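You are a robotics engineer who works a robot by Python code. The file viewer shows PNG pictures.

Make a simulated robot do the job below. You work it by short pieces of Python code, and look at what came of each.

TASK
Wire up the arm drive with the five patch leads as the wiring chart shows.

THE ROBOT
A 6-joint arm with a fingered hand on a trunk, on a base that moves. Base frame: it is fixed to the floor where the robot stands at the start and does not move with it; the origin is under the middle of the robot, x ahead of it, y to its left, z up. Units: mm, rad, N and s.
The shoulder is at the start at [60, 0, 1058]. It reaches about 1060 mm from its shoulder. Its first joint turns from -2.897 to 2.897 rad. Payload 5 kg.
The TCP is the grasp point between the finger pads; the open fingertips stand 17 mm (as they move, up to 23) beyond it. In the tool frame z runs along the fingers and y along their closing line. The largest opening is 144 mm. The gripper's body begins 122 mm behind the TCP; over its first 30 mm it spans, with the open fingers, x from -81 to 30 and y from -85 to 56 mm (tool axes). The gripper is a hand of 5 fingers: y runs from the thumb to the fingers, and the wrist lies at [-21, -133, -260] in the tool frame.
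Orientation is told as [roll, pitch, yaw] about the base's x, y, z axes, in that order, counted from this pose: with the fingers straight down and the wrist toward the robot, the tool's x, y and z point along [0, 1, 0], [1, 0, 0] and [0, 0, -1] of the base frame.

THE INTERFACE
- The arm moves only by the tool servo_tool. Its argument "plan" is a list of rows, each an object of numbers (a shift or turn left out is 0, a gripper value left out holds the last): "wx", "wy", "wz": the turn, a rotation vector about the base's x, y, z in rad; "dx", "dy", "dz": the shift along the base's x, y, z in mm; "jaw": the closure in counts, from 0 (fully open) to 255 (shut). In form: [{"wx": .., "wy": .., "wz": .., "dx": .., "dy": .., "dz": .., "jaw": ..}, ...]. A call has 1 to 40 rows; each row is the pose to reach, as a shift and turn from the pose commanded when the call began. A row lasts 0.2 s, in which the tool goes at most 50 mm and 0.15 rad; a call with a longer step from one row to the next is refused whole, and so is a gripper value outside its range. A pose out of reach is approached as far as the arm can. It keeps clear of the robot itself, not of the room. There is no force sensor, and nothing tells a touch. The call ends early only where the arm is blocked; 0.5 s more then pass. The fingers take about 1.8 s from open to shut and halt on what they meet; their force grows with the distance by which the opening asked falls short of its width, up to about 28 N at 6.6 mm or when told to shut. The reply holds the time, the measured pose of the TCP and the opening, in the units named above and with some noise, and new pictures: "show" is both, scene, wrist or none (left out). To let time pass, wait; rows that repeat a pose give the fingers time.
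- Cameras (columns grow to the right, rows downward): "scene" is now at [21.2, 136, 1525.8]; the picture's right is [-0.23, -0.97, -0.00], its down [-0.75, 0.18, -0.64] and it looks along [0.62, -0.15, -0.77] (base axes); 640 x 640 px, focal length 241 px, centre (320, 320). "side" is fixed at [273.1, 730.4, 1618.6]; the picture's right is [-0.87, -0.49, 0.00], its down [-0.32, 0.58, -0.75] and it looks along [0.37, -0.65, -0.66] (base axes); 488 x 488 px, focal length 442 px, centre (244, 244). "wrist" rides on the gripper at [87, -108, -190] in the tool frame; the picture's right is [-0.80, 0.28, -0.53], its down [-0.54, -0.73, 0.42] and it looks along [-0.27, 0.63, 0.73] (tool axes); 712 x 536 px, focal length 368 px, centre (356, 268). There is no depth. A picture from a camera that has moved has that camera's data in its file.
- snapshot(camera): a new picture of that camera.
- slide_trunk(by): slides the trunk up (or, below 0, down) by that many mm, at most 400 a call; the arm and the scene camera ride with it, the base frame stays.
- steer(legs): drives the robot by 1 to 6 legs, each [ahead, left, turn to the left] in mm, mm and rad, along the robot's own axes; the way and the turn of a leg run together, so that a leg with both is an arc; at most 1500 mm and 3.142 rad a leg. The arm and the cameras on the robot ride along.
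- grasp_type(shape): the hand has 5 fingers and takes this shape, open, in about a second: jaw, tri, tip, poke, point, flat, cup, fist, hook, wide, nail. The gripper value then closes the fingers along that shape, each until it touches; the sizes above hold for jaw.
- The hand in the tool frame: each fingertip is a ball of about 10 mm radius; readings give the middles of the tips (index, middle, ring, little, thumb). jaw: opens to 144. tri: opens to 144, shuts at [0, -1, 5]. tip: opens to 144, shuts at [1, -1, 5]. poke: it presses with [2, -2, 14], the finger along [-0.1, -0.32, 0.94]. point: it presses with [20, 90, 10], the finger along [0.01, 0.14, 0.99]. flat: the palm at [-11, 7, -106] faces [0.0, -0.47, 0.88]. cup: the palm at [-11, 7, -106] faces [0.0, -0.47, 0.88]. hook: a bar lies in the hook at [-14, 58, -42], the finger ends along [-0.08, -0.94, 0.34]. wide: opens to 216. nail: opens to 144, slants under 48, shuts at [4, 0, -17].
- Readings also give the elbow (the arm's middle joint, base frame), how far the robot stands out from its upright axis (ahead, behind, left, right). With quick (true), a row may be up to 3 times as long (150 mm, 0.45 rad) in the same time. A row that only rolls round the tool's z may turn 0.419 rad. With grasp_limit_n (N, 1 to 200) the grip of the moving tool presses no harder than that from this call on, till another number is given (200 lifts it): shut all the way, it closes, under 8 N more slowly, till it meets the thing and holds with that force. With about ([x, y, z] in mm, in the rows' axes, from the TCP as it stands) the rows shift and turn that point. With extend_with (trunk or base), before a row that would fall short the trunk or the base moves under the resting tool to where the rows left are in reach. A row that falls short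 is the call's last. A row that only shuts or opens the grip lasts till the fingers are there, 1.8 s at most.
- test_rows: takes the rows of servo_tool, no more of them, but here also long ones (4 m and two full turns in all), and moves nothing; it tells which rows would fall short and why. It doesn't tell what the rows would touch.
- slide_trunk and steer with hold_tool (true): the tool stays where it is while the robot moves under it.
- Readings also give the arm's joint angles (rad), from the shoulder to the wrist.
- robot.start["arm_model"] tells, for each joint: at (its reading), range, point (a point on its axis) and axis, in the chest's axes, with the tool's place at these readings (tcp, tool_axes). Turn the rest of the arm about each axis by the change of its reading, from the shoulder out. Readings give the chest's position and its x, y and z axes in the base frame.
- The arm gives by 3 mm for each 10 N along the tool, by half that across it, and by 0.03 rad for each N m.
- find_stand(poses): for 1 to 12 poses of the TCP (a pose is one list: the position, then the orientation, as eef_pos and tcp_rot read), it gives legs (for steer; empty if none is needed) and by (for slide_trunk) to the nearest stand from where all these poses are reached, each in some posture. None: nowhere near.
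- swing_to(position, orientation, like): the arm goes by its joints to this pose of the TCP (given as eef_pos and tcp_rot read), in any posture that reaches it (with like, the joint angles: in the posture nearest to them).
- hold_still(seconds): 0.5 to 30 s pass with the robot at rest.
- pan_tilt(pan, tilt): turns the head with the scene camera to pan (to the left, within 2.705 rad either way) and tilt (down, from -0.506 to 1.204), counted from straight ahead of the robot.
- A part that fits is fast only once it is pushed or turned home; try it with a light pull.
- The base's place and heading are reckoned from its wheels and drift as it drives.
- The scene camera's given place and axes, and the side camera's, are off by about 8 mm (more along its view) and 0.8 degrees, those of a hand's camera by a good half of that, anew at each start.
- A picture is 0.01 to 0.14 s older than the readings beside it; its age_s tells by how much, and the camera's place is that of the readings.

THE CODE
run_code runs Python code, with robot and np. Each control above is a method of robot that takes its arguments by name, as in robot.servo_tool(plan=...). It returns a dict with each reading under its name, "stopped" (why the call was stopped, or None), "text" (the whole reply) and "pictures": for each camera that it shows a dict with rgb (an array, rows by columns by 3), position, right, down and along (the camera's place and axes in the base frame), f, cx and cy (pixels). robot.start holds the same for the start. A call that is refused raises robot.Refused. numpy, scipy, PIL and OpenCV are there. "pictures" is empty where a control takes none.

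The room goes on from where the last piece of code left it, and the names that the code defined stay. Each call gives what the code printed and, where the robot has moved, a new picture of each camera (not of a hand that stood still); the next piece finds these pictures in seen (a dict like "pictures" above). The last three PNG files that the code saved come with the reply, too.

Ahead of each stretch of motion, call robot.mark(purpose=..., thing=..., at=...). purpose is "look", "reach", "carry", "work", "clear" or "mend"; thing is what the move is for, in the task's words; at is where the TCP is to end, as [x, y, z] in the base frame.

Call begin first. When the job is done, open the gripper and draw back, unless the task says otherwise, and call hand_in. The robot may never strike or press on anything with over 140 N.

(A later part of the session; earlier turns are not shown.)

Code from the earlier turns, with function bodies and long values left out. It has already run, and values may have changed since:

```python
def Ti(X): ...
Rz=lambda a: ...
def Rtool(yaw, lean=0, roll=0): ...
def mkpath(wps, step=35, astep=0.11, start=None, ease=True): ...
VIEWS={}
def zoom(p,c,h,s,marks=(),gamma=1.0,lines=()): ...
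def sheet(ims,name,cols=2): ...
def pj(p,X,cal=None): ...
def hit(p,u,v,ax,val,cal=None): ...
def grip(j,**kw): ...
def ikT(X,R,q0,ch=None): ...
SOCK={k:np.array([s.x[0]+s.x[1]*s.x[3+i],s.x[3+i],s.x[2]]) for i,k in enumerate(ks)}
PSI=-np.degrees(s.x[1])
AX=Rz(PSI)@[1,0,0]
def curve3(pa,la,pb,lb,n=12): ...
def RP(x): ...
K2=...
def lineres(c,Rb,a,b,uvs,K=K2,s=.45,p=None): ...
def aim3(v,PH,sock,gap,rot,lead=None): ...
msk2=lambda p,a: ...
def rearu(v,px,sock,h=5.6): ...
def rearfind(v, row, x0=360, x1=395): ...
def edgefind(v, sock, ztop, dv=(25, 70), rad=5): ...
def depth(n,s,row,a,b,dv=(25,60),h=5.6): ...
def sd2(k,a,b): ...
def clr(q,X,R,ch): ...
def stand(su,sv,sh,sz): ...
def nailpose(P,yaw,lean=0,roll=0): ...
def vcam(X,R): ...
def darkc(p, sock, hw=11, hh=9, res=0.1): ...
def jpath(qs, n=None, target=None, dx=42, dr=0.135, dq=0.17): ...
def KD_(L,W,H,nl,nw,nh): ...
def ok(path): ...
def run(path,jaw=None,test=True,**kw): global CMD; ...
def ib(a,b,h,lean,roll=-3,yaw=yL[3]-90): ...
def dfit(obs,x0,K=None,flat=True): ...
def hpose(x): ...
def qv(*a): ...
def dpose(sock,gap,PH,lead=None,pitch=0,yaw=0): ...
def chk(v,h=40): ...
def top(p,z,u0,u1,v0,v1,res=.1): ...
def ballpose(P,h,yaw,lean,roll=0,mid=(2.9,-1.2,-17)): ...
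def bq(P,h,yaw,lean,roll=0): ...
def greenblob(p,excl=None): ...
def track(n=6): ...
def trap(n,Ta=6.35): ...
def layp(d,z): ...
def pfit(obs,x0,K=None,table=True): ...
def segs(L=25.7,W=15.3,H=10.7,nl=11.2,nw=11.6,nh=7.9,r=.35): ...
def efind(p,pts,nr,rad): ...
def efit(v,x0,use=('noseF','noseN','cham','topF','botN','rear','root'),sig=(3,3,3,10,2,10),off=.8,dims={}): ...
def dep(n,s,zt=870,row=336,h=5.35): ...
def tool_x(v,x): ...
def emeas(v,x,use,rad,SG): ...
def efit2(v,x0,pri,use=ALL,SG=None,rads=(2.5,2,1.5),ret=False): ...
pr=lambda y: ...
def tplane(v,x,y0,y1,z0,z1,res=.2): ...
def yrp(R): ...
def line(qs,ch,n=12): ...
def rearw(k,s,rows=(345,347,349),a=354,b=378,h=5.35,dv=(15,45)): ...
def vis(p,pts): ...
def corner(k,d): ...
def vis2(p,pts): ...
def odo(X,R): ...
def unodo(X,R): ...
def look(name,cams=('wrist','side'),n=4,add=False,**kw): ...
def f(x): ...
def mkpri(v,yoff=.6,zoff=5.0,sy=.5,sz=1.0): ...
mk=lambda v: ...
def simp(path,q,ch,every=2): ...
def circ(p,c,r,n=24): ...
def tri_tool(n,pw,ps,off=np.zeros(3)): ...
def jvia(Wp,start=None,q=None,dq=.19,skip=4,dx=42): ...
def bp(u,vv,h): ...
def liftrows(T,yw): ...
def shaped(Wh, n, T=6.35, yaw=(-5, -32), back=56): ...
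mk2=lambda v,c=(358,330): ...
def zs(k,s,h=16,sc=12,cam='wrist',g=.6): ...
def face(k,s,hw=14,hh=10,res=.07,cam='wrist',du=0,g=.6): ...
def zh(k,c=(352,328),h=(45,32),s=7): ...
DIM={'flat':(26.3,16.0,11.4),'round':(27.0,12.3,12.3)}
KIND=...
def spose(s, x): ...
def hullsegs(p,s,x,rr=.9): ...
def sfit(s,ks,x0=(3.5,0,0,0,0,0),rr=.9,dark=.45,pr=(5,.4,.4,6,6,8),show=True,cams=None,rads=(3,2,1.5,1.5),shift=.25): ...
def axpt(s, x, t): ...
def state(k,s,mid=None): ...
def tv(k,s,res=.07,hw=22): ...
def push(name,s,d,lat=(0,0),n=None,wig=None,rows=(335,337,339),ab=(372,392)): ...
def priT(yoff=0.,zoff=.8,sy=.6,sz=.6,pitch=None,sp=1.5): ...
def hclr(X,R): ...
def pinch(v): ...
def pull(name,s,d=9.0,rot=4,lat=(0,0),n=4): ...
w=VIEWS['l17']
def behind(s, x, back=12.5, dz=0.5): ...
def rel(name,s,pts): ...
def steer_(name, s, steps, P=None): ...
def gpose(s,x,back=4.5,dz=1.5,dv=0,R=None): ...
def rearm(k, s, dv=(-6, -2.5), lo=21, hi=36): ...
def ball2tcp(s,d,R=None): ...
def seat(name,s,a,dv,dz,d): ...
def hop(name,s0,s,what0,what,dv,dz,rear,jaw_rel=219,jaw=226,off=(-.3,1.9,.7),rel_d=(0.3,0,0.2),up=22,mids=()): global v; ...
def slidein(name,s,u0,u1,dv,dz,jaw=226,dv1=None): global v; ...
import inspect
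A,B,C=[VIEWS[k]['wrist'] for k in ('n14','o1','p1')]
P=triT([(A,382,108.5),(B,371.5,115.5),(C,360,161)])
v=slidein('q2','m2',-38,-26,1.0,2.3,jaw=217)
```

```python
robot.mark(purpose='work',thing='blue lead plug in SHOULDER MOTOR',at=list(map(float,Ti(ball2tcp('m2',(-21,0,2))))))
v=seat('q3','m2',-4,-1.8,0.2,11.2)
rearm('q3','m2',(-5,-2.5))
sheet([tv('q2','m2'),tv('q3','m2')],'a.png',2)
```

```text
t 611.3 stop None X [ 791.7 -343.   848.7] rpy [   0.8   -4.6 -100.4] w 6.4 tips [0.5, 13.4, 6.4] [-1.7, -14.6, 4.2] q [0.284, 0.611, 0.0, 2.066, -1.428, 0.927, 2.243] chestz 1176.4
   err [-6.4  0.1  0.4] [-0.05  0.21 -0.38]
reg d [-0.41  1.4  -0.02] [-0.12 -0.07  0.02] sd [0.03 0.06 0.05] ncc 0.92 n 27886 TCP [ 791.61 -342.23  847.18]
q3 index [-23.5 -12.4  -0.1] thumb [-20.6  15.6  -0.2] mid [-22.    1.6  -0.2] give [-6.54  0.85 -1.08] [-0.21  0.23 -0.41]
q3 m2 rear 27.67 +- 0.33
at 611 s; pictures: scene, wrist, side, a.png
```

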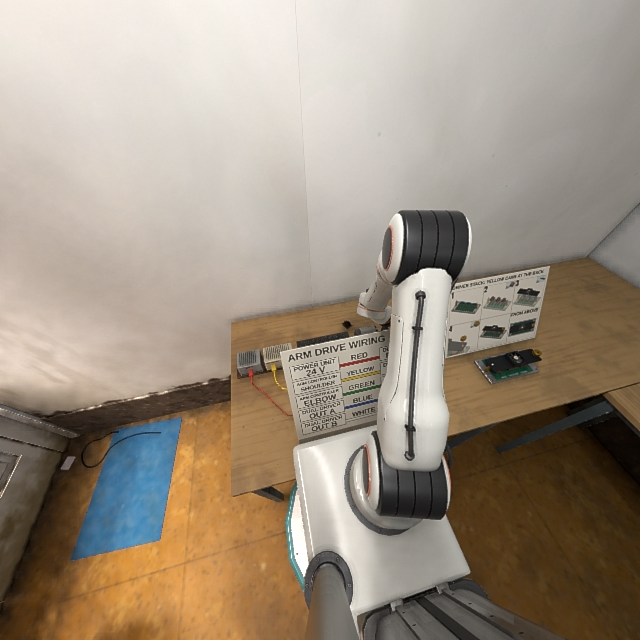

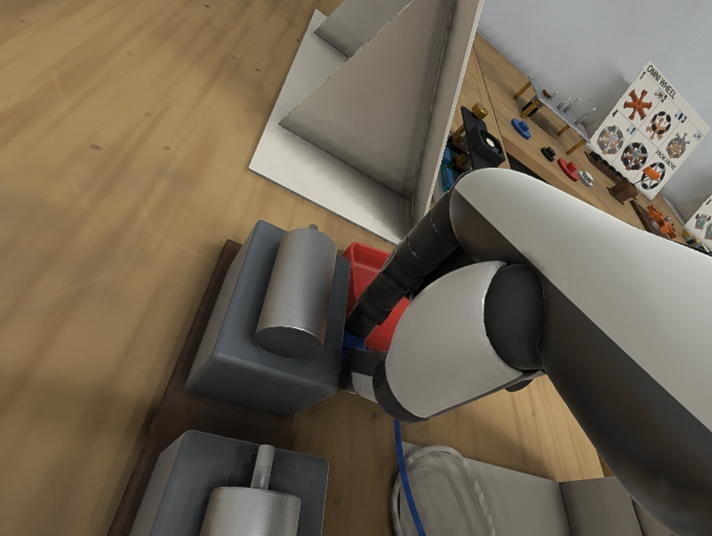

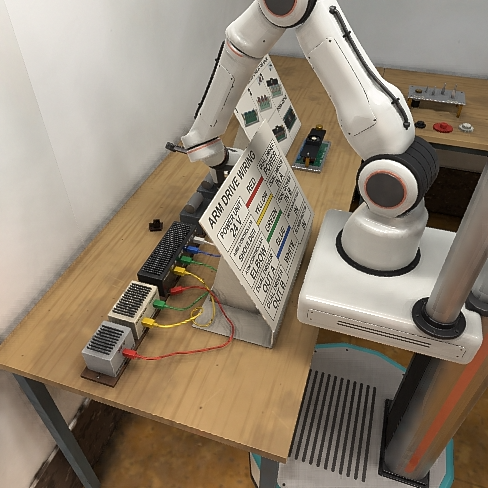

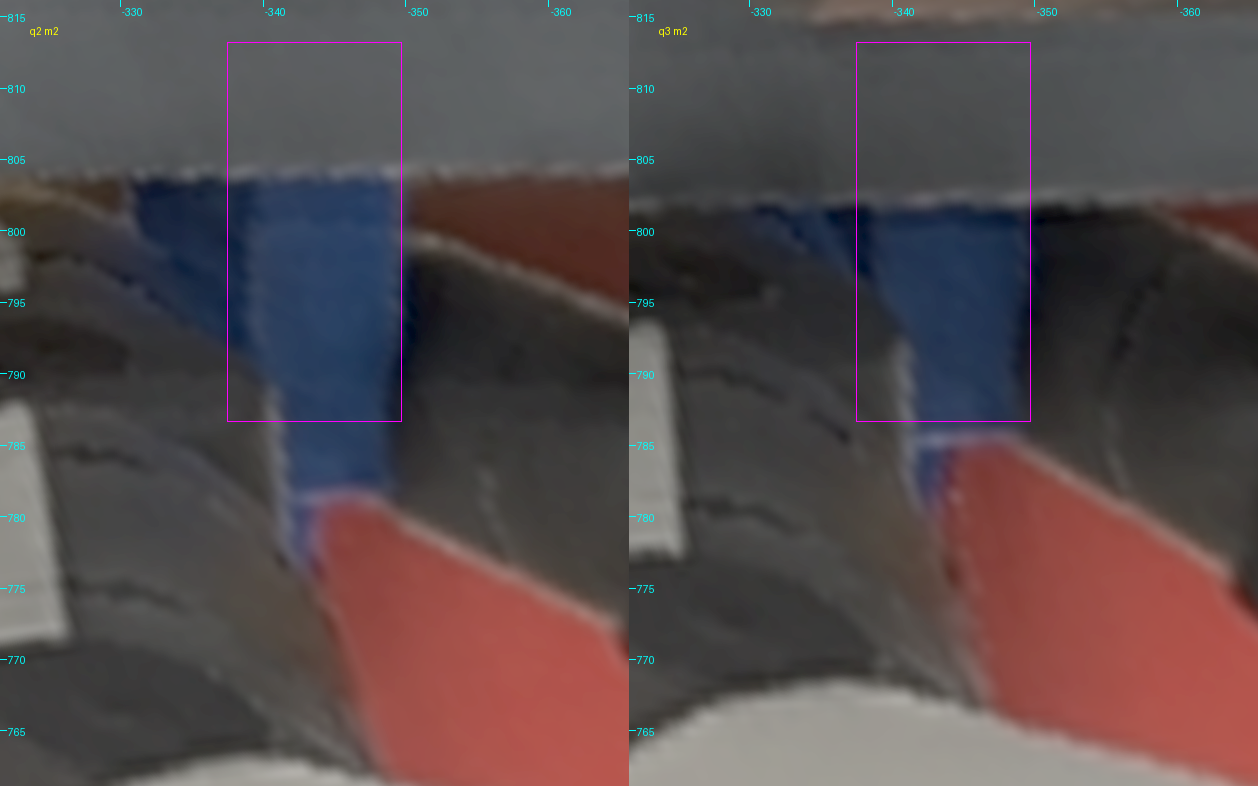

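```python
v=rel('q4','m2',[(.3,-.5,1),(.9,-1.2,2.0),(.9,-.6,2.6),(.9,.3,1.6),(.9,-.5,1.4)])
rearm('q4','m2',(-5,-2.5))
sheet([tv('q3','m2'),tv('q4','m2')],'a.png',2)
```

```text
t 612.7 stop None X [ 792.  -342.8  849.1] rpy [   0.6   -4.6 -100.6] w 5.9 tips [0.5, 13.4, 6.4] [-1.5, -13.8, 4.0] q [0.284, 0.611, 0.0, 2.063, -1.424, 0.929, 2.234] chestz 1177.6
   err [-7.   0.7 -0.6] [-0.06  0.45 -0.51]
reg d [-0.1   1.03 -1.15] [-0.15 -0.12  0.06] sd [0.03 0.06 0.05] ncc 0.92 n 27937 TCP [ 791.85 -341.81  847.82]
q4 index [-23.3 -12.    0.6] thumb [-20.3  15.2   0.7] mid [-21.8   1.6   0.6] give [-7.2   1.76 -1.83] [-0.2   0.36 -0.4 ]
q4 m2 rear 27.97 +- 0.12
at 613 s; pictures: scene, wrist, side, a.png
```

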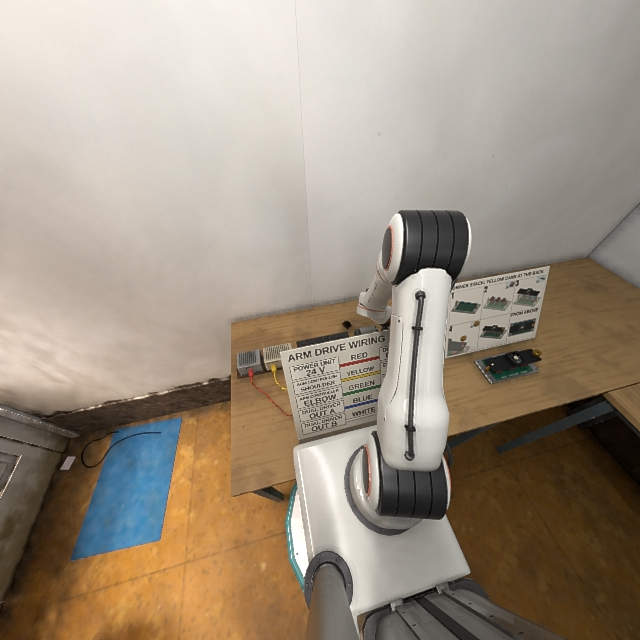

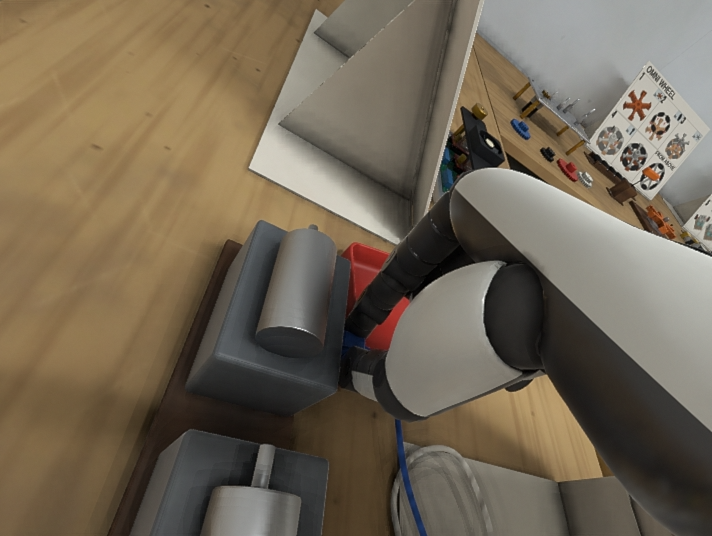

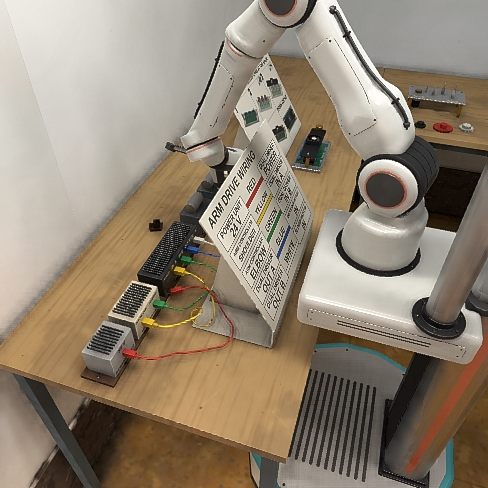

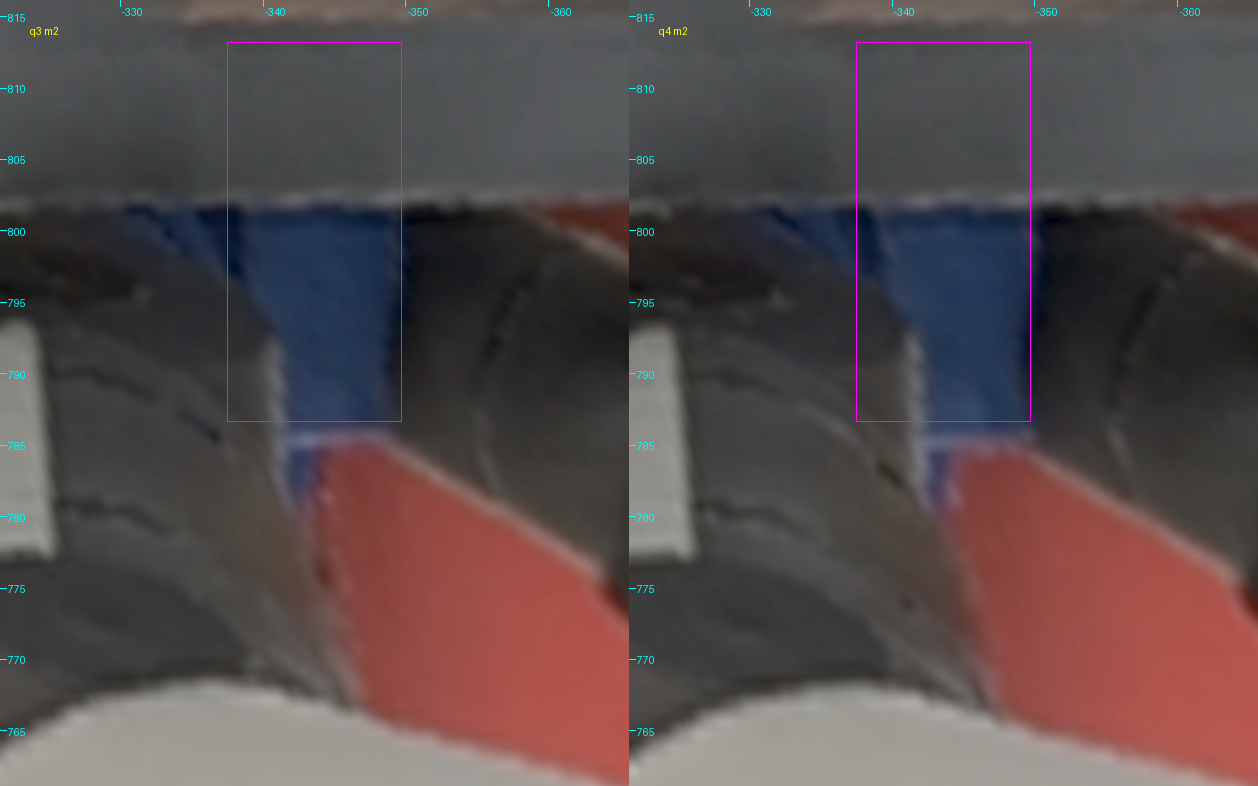

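```python
v=rel('q5','m2',[(0,.5,-1.5),(0,1.3,-3),(0,0.3,-3.8),(0,-.6,-3),(0,0.5,-2.6)])
rearm('q5','m2',(-5,-2.5))
sheet([tv('q3','m2'),tv('q5','m2')],'a.png',2)
```

```text
t 613.8 stop None X [ 792.3 -342.4  847. ] rpy [   0.6   -4.6 -100.6] w 5.8 tips [0.8, 14.8, 6.7] [-0.9, -13.8, 4.0] q [0.284, 0.613, 0.0, 2.063, -1.426, 0.927, 2.241] chestz 1177.6
   err [-6.7  0.7 -0.1] [-0.07  0.39 -0.5 ]
reg d [ 0.06  0.81 -0.67] [-0.13 -0.07  0.13] sd [0.03 0.06 0.04] ncc 0.92 n 27900 TCP [ 792.   -341.67  846.51]
q5 index [-23.1 -13.3  -0.9] thumb [-19.6  15.3  -0.6] mid [-21.3   1.   -0.8] give [-7.05  1.4  -0.54] [-0.19  0.28 -0.41]
q5 m2 rear 27.0 +- 0.49
at 614 s; pictures: scene, wrist, side, a.png
```

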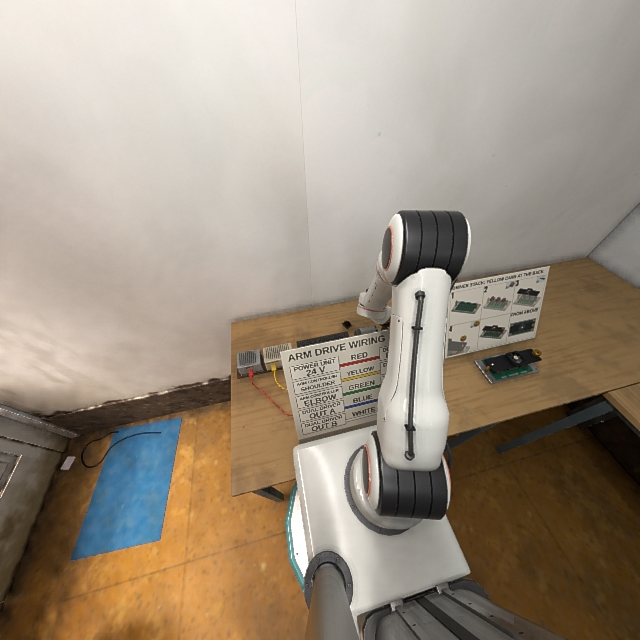

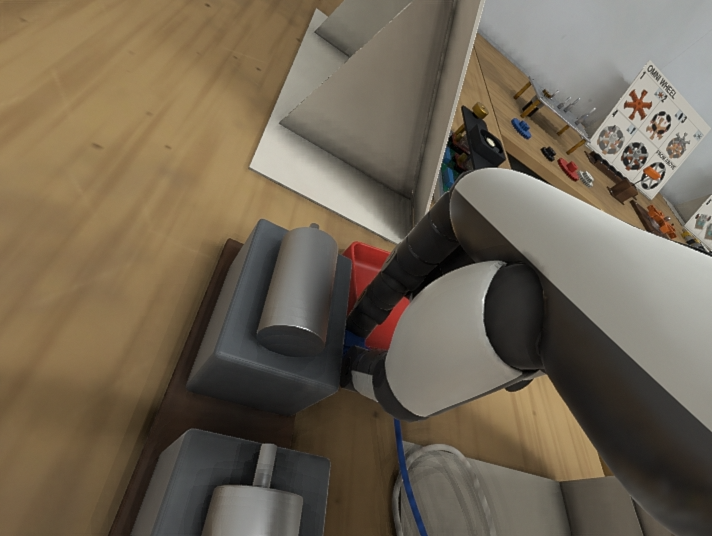

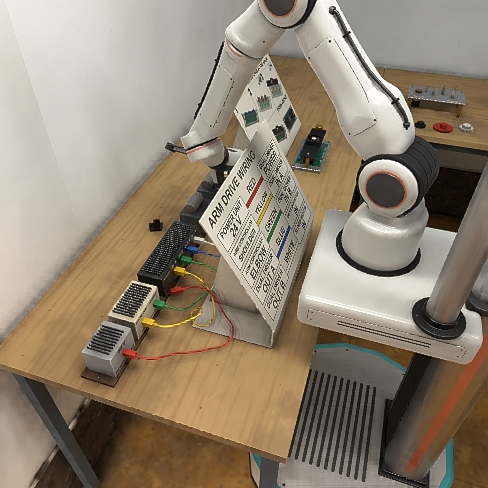

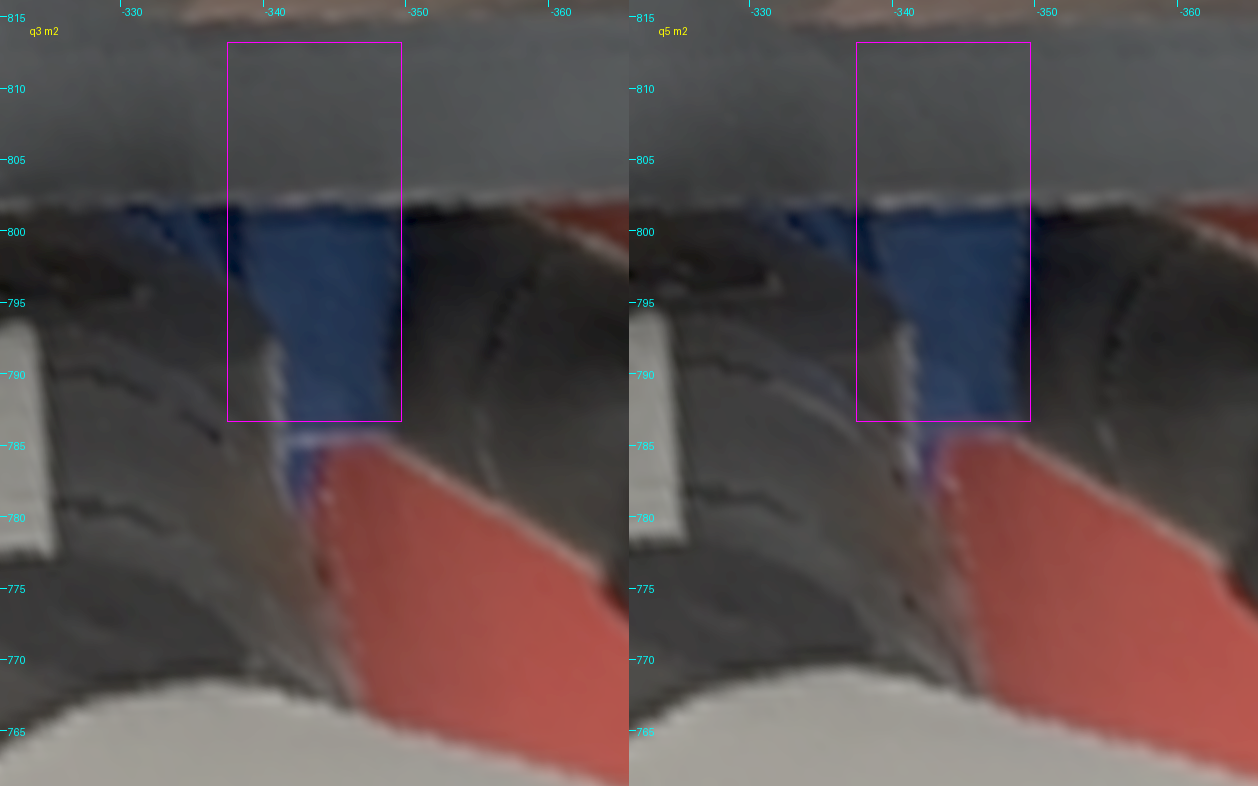

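```python
v=rel('q6','m2',[(0.2,0,-1.2),(0.2,.3,-2.2),(0.2,0,-1.7)])
rearm('q6','m2',(-4.5,-2.0))
sheet([tv('q5','m2'),tv('q6','m2')],'a.png',2)
```

```text
t 614.6 stop None X [ 792.8 -343.4  845.3] rpy [   0.8   -4.7 -100.4] w 5.8 tips [0.8, 14.8, 6.7] [-0.9, -13.8, 4.0] q [0.283, 0.614, 0.0, 2.063, -1.429, 0.927, 2.244] chestz 1177.7
   err [-6.4 -0.3 -0.1] [-0.16  0.23 -0.38]
reg d [-0.41  1.38 -0.08] [-0.09 -0.05  0.04] sd [0.03 0.06 0.04] ncc 0.92 n 27956 TCP [ 791.97 -341.41  846.17]
q6 index [-23.1 -13.   -1.3] thumb [-19.6  15.5  -1. ] mid [-21.3   1.2  -1.1] give [-7.28  1.66  0.82] [-0.25  0.21 -0.4 ]
q6 m2 rear 27.59 +- 0.12
at 615 s; pictures: scene, wrist, side, a.png
```

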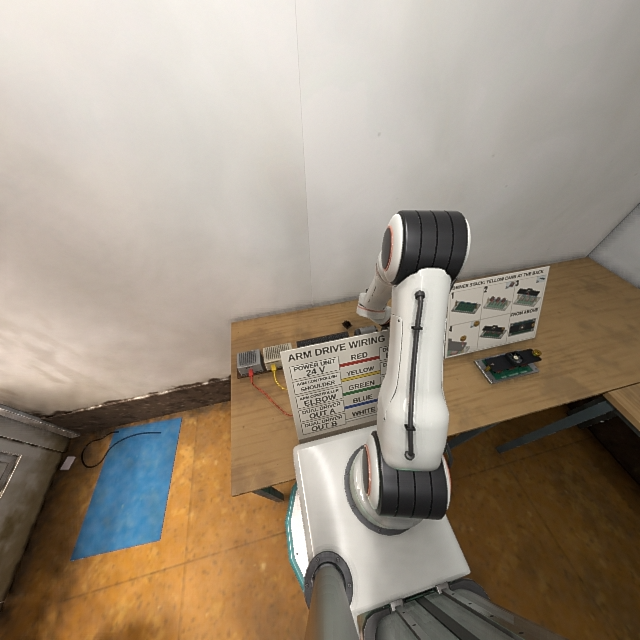

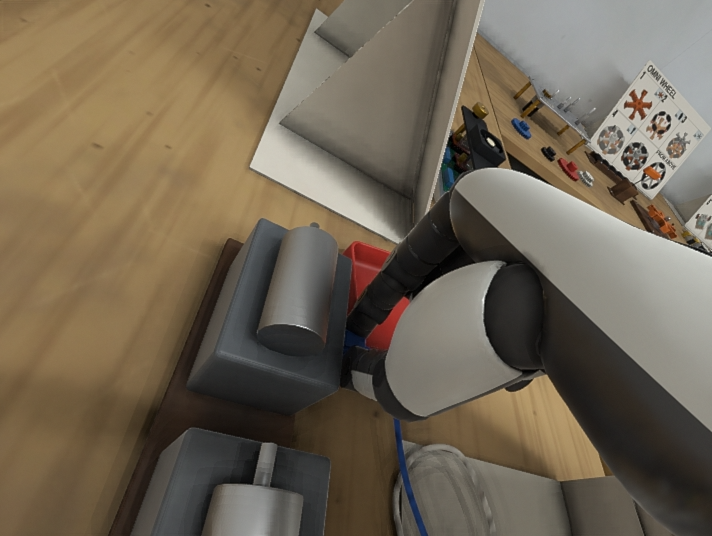

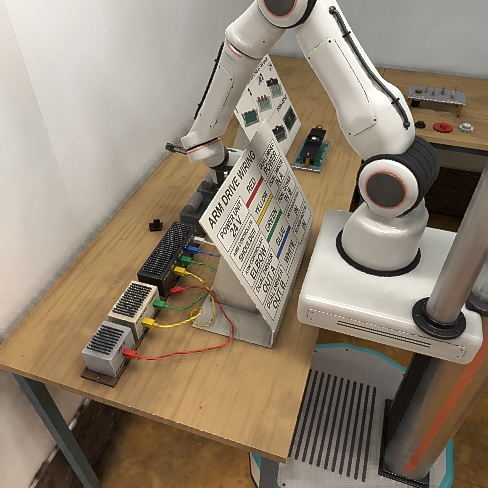

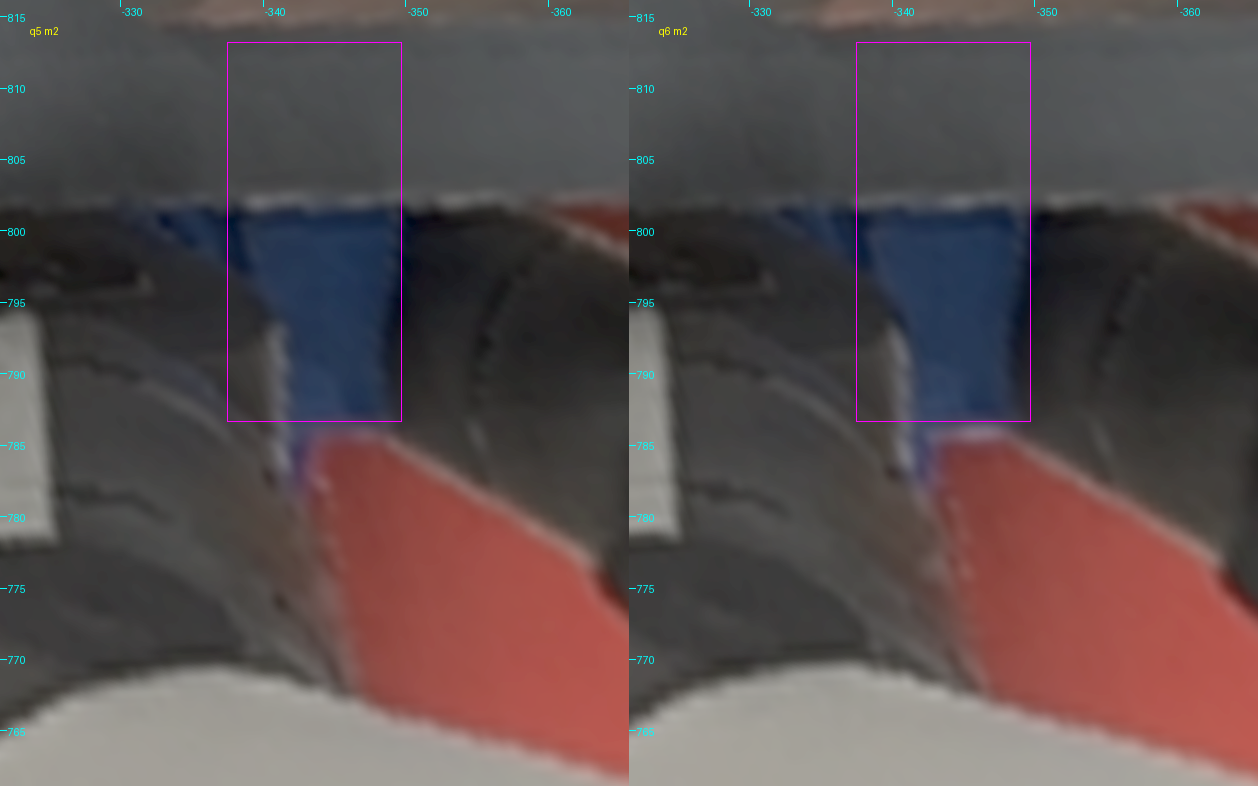

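```python
v=pull('q7','m2',9.6,2.5,(-1.2,1.4))
rearm('q7','m2',(-4.5,-2.0))
sheet([tv('q6','m2'),tv('q7','m2')],'a.png',2)
```

```text
t 615.7 stop None X [ 791.3 -343.6  847.4] rpy [  0.9  -4.5 -97.5] w 5.6 tips [1.5, 13.1, 5.9] [0.3, -15.7, 3.9] q [0.295, 0.593, 0.0, 2.101, -1.48, 0.887, 2.265] chestz 1177.5
   err [1.7 0.8 0.6] [-0.02  0.09  0.06]
reg d [-0.82  1.56 -0.23] [-0.15 -0.13 -0.17] sd [0.03 0.06 0.04] ncc 0.92 n 29810 TCP [ 789.69 -342.    846.85]
q7 index [-23.7 -12.    0.1] thumb [-21.1  16.7  -0.3] mid [-22.4   2.3  -0.1] give [0.08 2.36 0.1 ] [-0.22  0.07 -0.12]
q7 m2 rear 27.46 +- 0.18
at 616 s; pictures: scene, wrist, side, a.png
```

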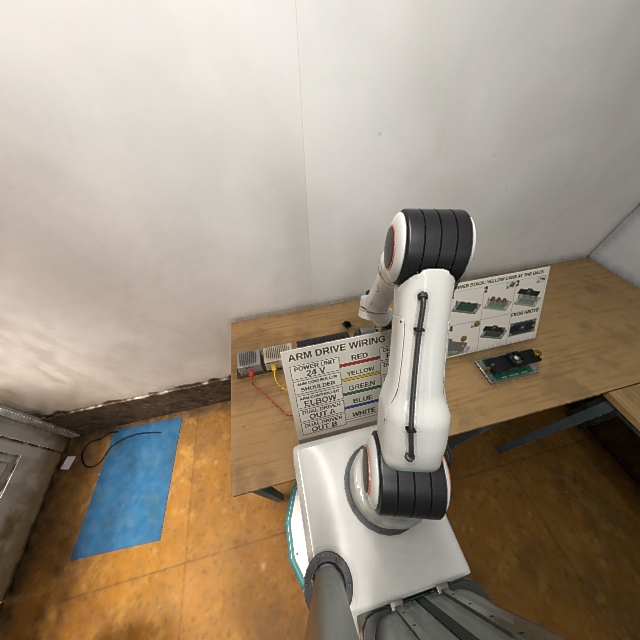

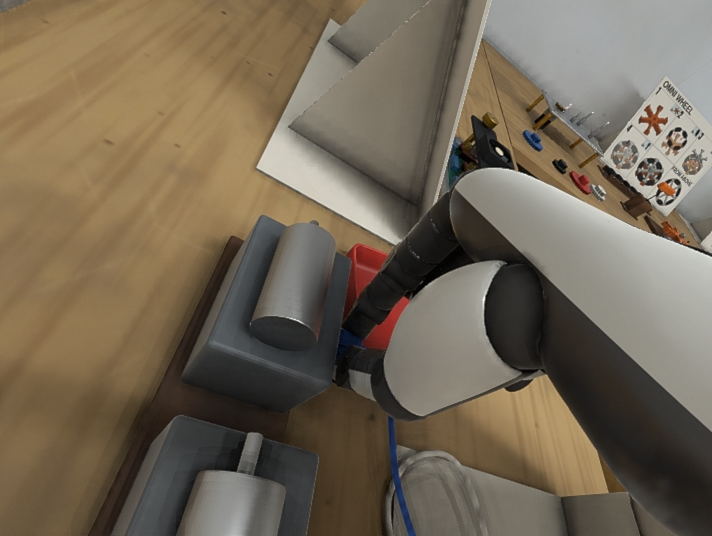

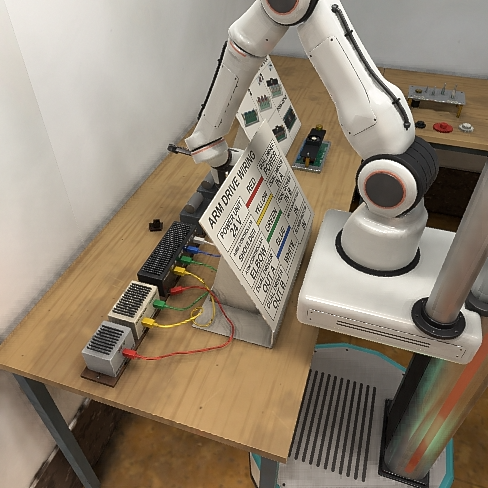

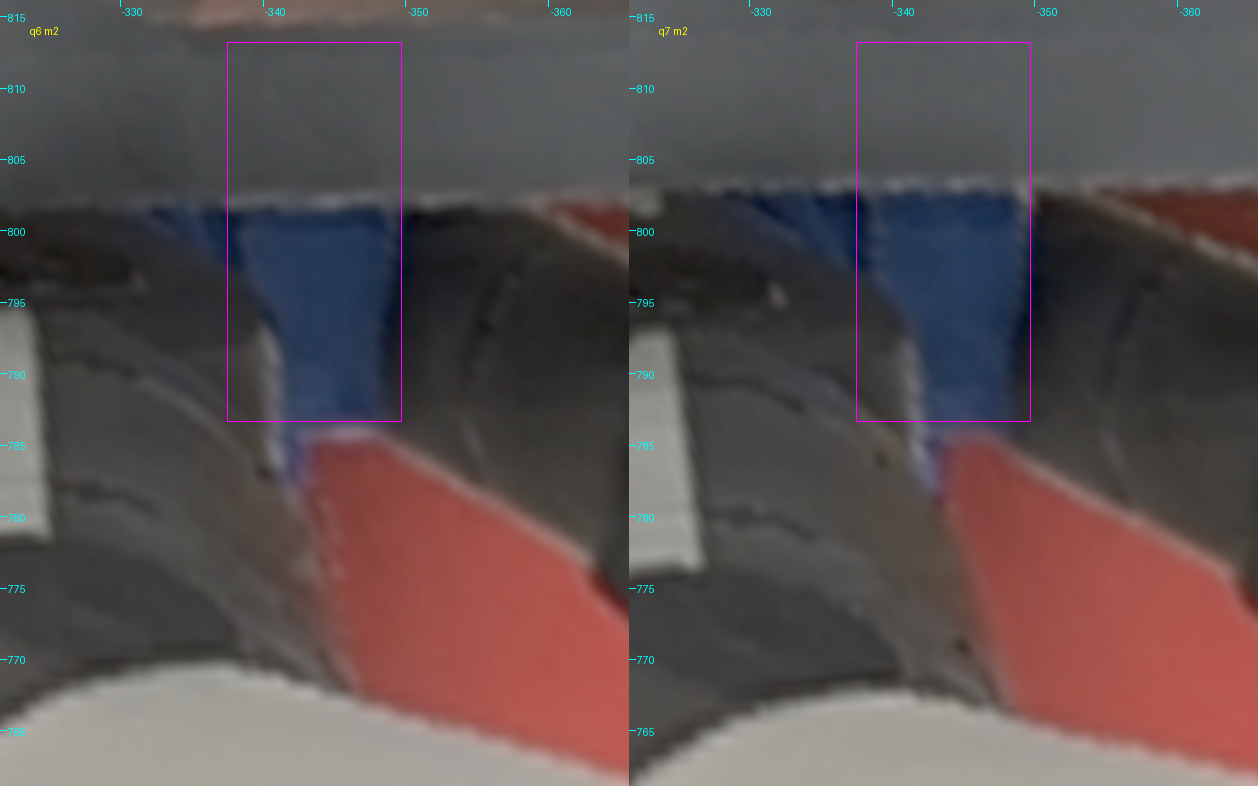

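```python
print(K2)
P=np.array([795,38,818.])
ims=[]
for k in ['n%d'%i for i in range(1,15)]:
    p=VIEWS[k]['wrist'];q=pj(p,P);print(k,VIEWS[k]['tp'][0].round(0),q.round(0))
for k in ('n2','n4','n7','n8','n10','n13'):
    p=VIEWS[k]['wrist'];ims.append(zoom(p,pj(p,P),60,5,gamma=.7))
sheet(ims,'a.png',3)
```

```text
{'tip': [21.3, 0, 0], 'base': [13.6, 0, 0], 'TFF': [13.2, -5.8, 5.8], 'TFN': [13.2, 5.8, 5.8], 'BFN': [13.2, 5.8, -5.8], 'TRF': [-13.2, -5.8, 5.8], 'TRN': [-13.2, 5.8, 5.8], 'BRN': [-13.2, 5.8, -5.8], 'BFF': [13.2, -5.8, -5.8], 'rear': [-13.6, 0, 0]}
n1 [776.  -6. 849.] [293. 415.]
n2 [776.  -6. 849.] [293. 415.]
n3 [778.  -6. 849.] [295. 416.]
n4 [785.  -4. 850.] [305. 417.]
n5 [789.  -3. 848.] [317. 420.]
n6 [792.  -3. 849.] [321. 420.]
n7 [790.  -2. 849.] [314. 417.]
n8 [775. -45. 849.] [273. 486.]
n9 [786. -46. 850.] [290. 494.]
n10 [792. -45. 850.] [307. 497.]
n11 [792. -44. 850.] [308. 496.]
n12 [790. -45. 850.] [298. 494.]
n13 [773. -85. 849.] [243. 581.]
n14 [784. -85. 849.] [265. 584.]
at 616 s; pictures: a.png
```

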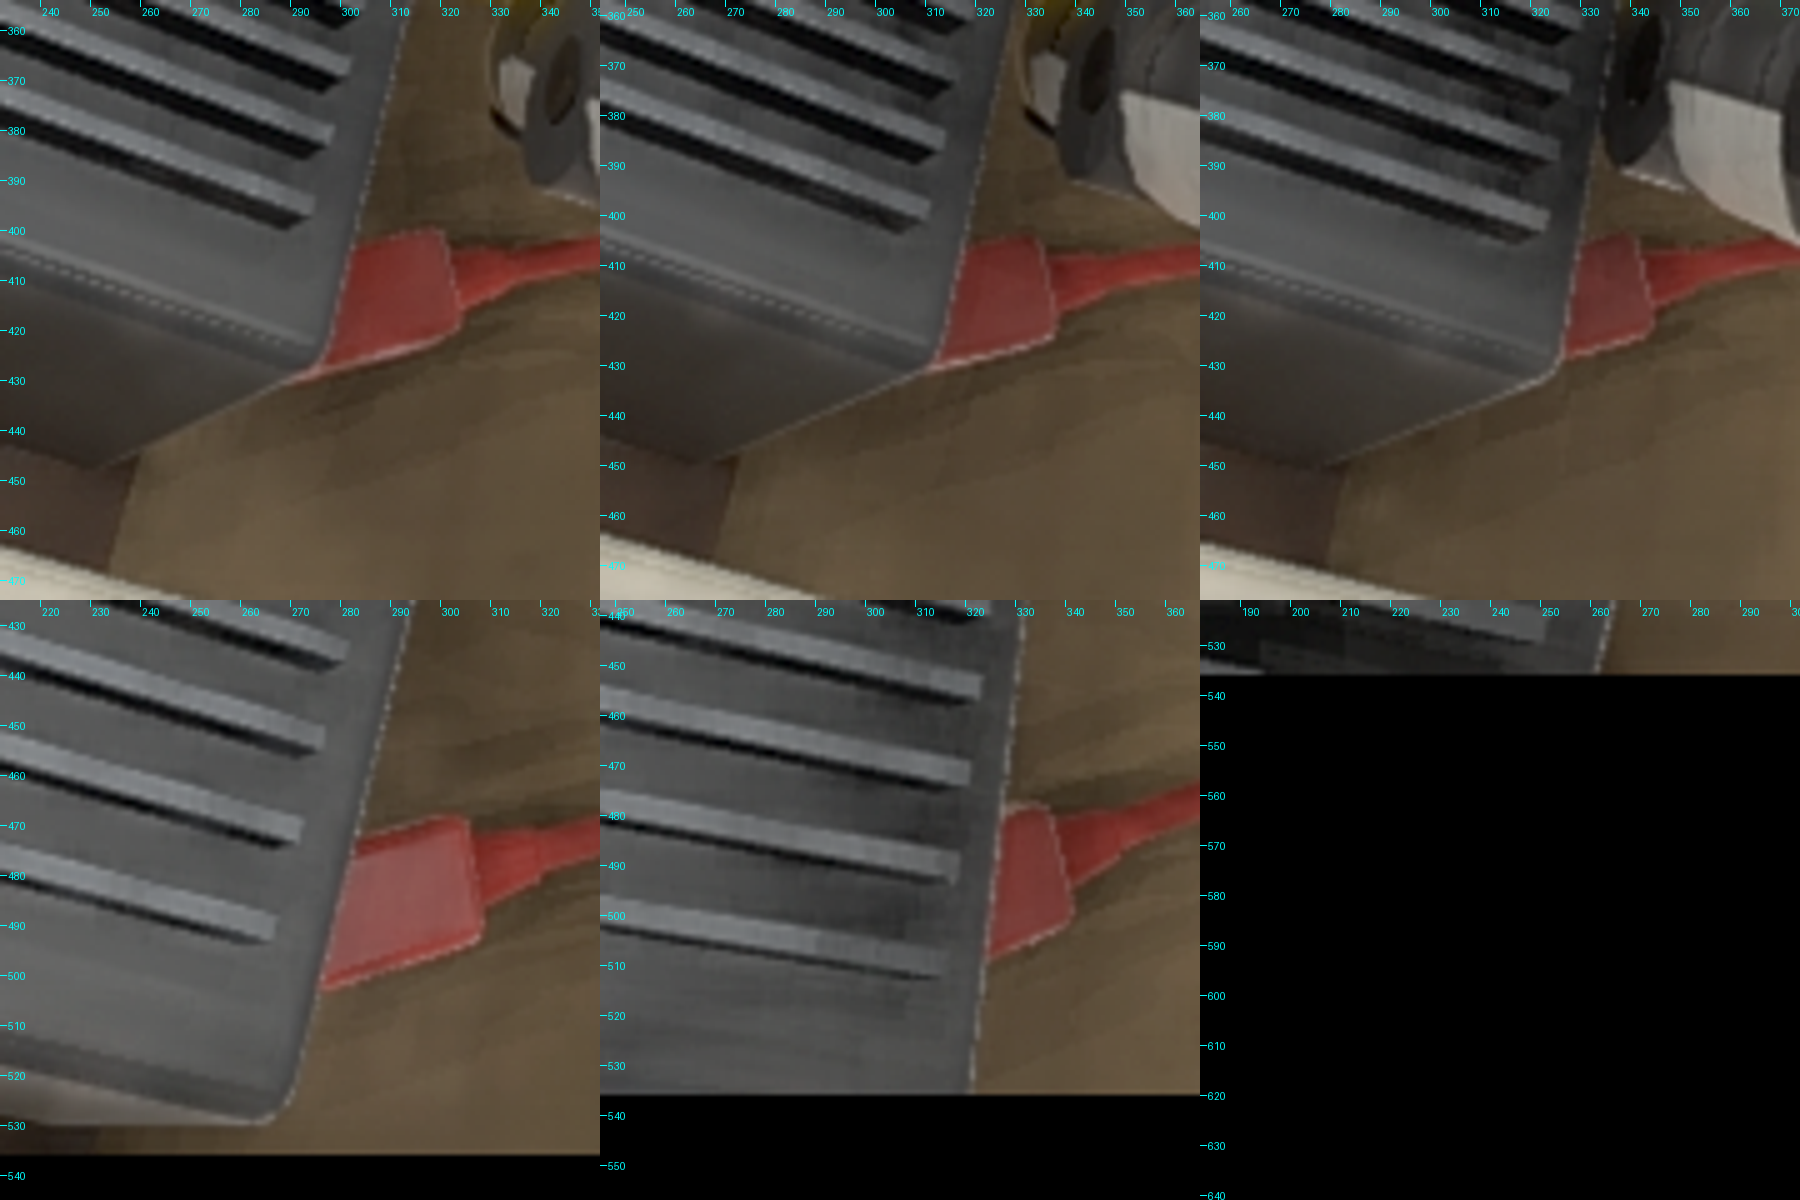

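```python
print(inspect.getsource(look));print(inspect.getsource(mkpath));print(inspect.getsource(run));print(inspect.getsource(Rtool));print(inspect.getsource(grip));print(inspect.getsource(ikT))
w=look('q8',('side',),n=16)
sheet([zoom(w['side'],(185,280),(40,40),12,gamma=.8),zoom(w['side'],(170,290),(80,80),6,gamma=.8)],'a.png',2)
```

```text
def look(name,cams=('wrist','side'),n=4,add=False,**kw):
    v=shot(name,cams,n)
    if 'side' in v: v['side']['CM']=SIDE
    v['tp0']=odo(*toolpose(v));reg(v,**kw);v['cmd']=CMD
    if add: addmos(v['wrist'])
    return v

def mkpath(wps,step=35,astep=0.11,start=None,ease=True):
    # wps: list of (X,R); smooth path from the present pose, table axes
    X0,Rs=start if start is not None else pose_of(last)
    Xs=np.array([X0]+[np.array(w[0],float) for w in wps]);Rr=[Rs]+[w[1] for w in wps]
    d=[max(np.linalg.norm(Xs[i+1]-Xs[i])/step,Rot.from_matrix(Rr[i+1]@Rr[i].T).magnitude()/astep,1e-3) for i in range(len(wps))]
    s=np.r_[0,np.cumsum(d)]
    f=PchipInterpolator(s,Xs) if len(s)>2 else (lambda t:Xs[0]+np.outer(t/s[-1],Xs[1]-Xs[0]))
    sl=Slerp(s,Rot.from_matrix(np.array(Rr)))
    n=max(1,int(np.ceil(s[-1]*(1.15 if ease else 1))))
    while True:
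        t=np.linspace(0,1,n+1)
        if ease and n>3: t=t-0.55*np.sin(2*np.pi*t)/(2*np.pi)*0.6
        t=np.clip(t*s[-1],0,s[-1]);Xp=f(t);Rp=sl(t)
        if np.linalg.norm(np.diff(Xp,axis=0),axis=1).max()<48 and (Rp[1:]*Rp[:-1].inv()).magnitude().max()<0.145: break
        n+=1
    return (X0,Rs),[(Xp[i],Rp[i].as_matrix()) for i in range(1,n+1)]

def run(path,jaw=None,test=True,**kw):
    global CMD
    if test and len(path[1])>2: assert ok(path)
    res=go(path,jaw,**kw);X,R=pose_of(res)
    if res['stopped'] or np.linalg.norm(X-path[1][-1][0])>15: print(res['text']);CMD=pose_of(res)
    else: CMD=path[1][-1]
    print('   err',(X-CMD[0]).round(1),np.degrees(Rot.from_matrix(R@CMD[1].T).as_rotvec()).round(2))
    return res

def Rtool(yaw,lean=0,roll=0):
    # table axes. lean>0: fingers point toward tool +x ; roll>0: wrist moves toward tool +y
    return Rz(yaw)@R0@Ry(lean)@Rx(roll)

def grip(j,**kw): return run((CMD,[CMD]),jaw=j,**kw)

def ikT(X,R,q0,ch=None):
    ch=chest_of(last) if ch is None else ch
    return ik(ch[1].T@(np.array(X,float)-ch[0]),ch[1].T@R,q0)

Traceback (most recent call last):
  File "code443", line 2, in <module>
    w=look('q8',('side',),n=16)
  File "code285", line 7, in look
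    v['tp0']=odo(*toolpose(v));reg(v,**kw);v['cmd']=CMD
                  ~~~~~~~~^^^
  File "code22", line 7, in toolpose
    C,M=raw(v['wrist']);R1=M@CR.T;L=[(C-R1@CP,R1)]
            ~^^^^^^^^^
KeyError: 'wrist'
at 616 s; pictures: none, as the robot has not moved
```

```python
w=look('q8',('wrist','side'),n=14)
sheet([zoom(w['side'],(185,280),(40,40),12,gamma=.8),zoom(w['side'],(170,290),(80,80),6,gamma=.8)],'a.png',2)
```

```text
reg d [-0.83  1.56 -0.22] [-0.15 -0.13 -0.17] sd [0.03 0.06 0.04] ncc 0.92 n 29783 TCP [ 789.69 -341.99  846.85]
at 616 s; pictures: a.png
```

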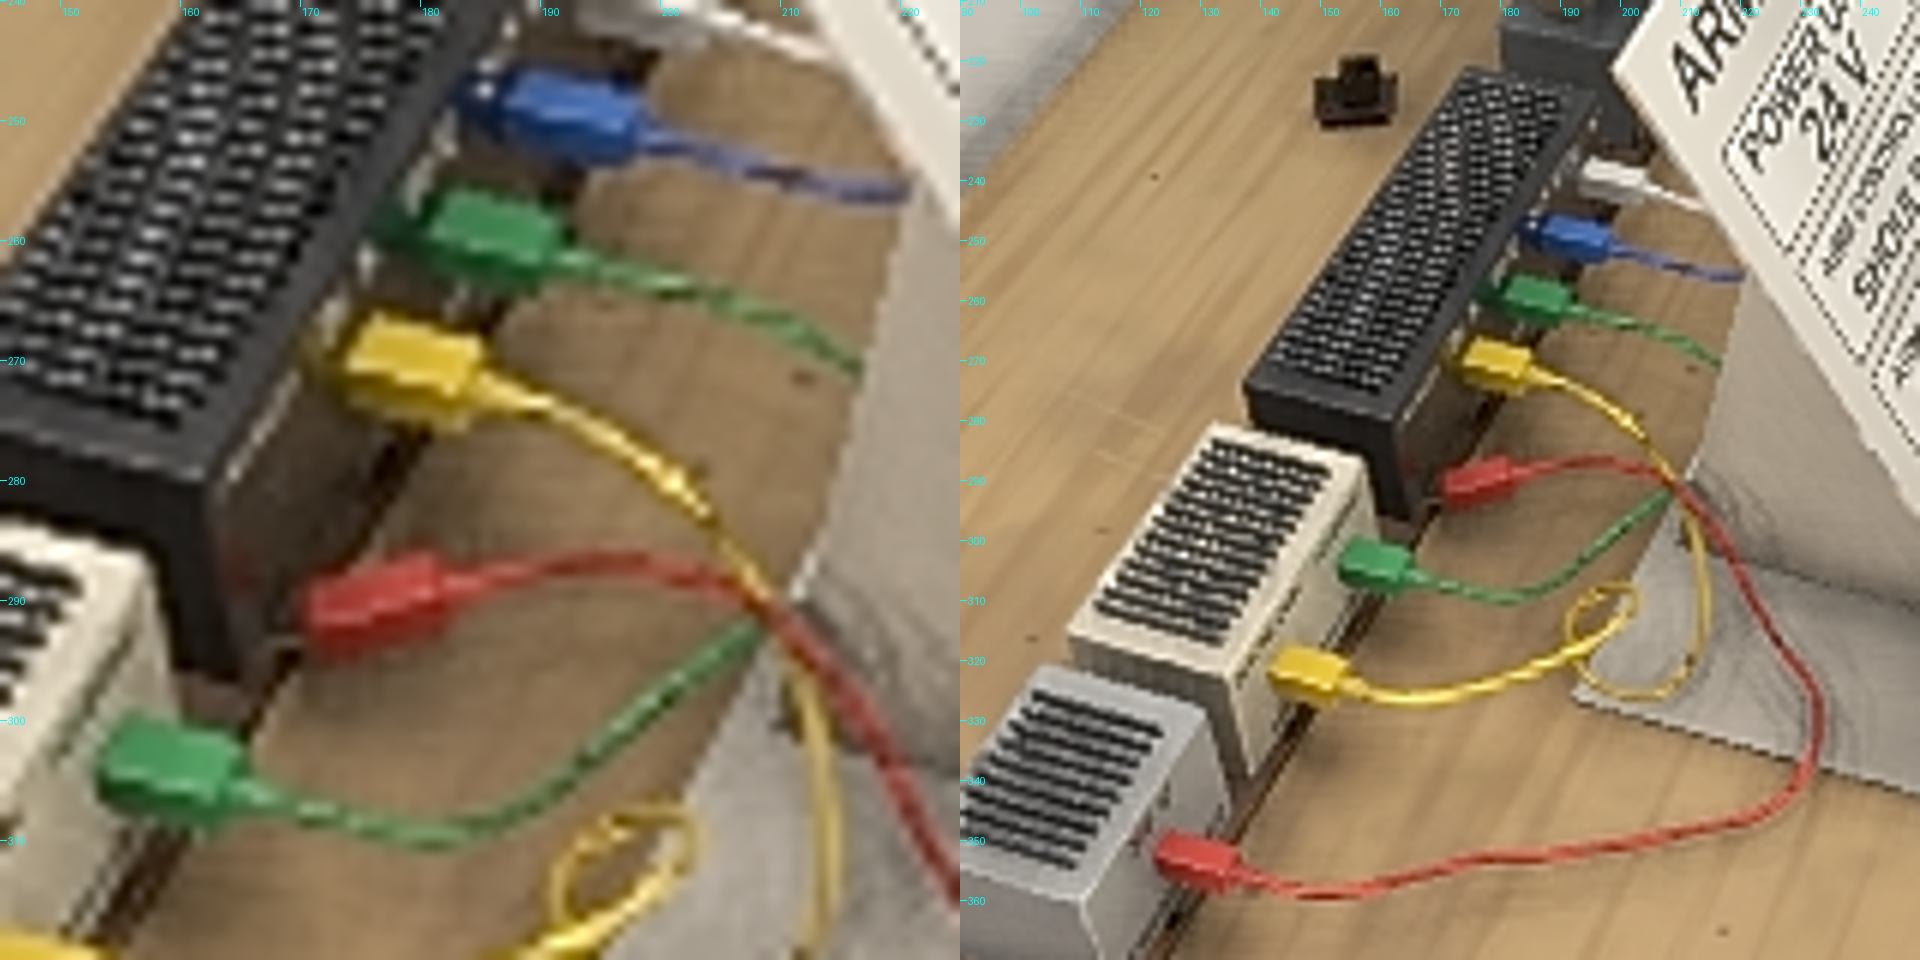

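```python
p=w['side']
def box(s,gap=0):
    L,W,H=DIM[KIND[s]];S=SOCK[s];ev=Rz(PSI)[:,1];ez=np.array([0,0,1.])
    c=lambda a,b,d:S-AX*(gap+a*L)+ev*b*W/2+ez*d*H/2
    E=[((0,1,1),(1,1,1)),((0,-1,1),(1,-1,1)),((0,1,-1),(1,1,-1)),((0,1,1),(0,-1,1)),((0,1,1),(0,1,-1)),((1,1,1),(1,-1,1)),((1,1,1),(1,1,-1)),((1,1,-1),(1,-1,-1)),((1,-1,1),(1,-1,-1))]
    return [(c(*a),c(*b)) for a,b in E]
ls=[[pj(p,a),pj(p,b)] for s in ('outB','outA','inB','inA') for a,b in box(s)]
sheet([zoom(p,(188,256),24,19,gamma=.8),zoom(p,(188,256),24,19,gamma=.8,lines=ls)],'a.png',2)
print([k for k in VIEWS if 'side' in VIEWS[k]][-12:])
```

```text
['k6', 'k7', 'k8', 'k9', 'k10', 'l1', 'l3', 'l8', 'l9', 'l11', 'n2', 'q8']
at 616 s; pictures: a.png
```

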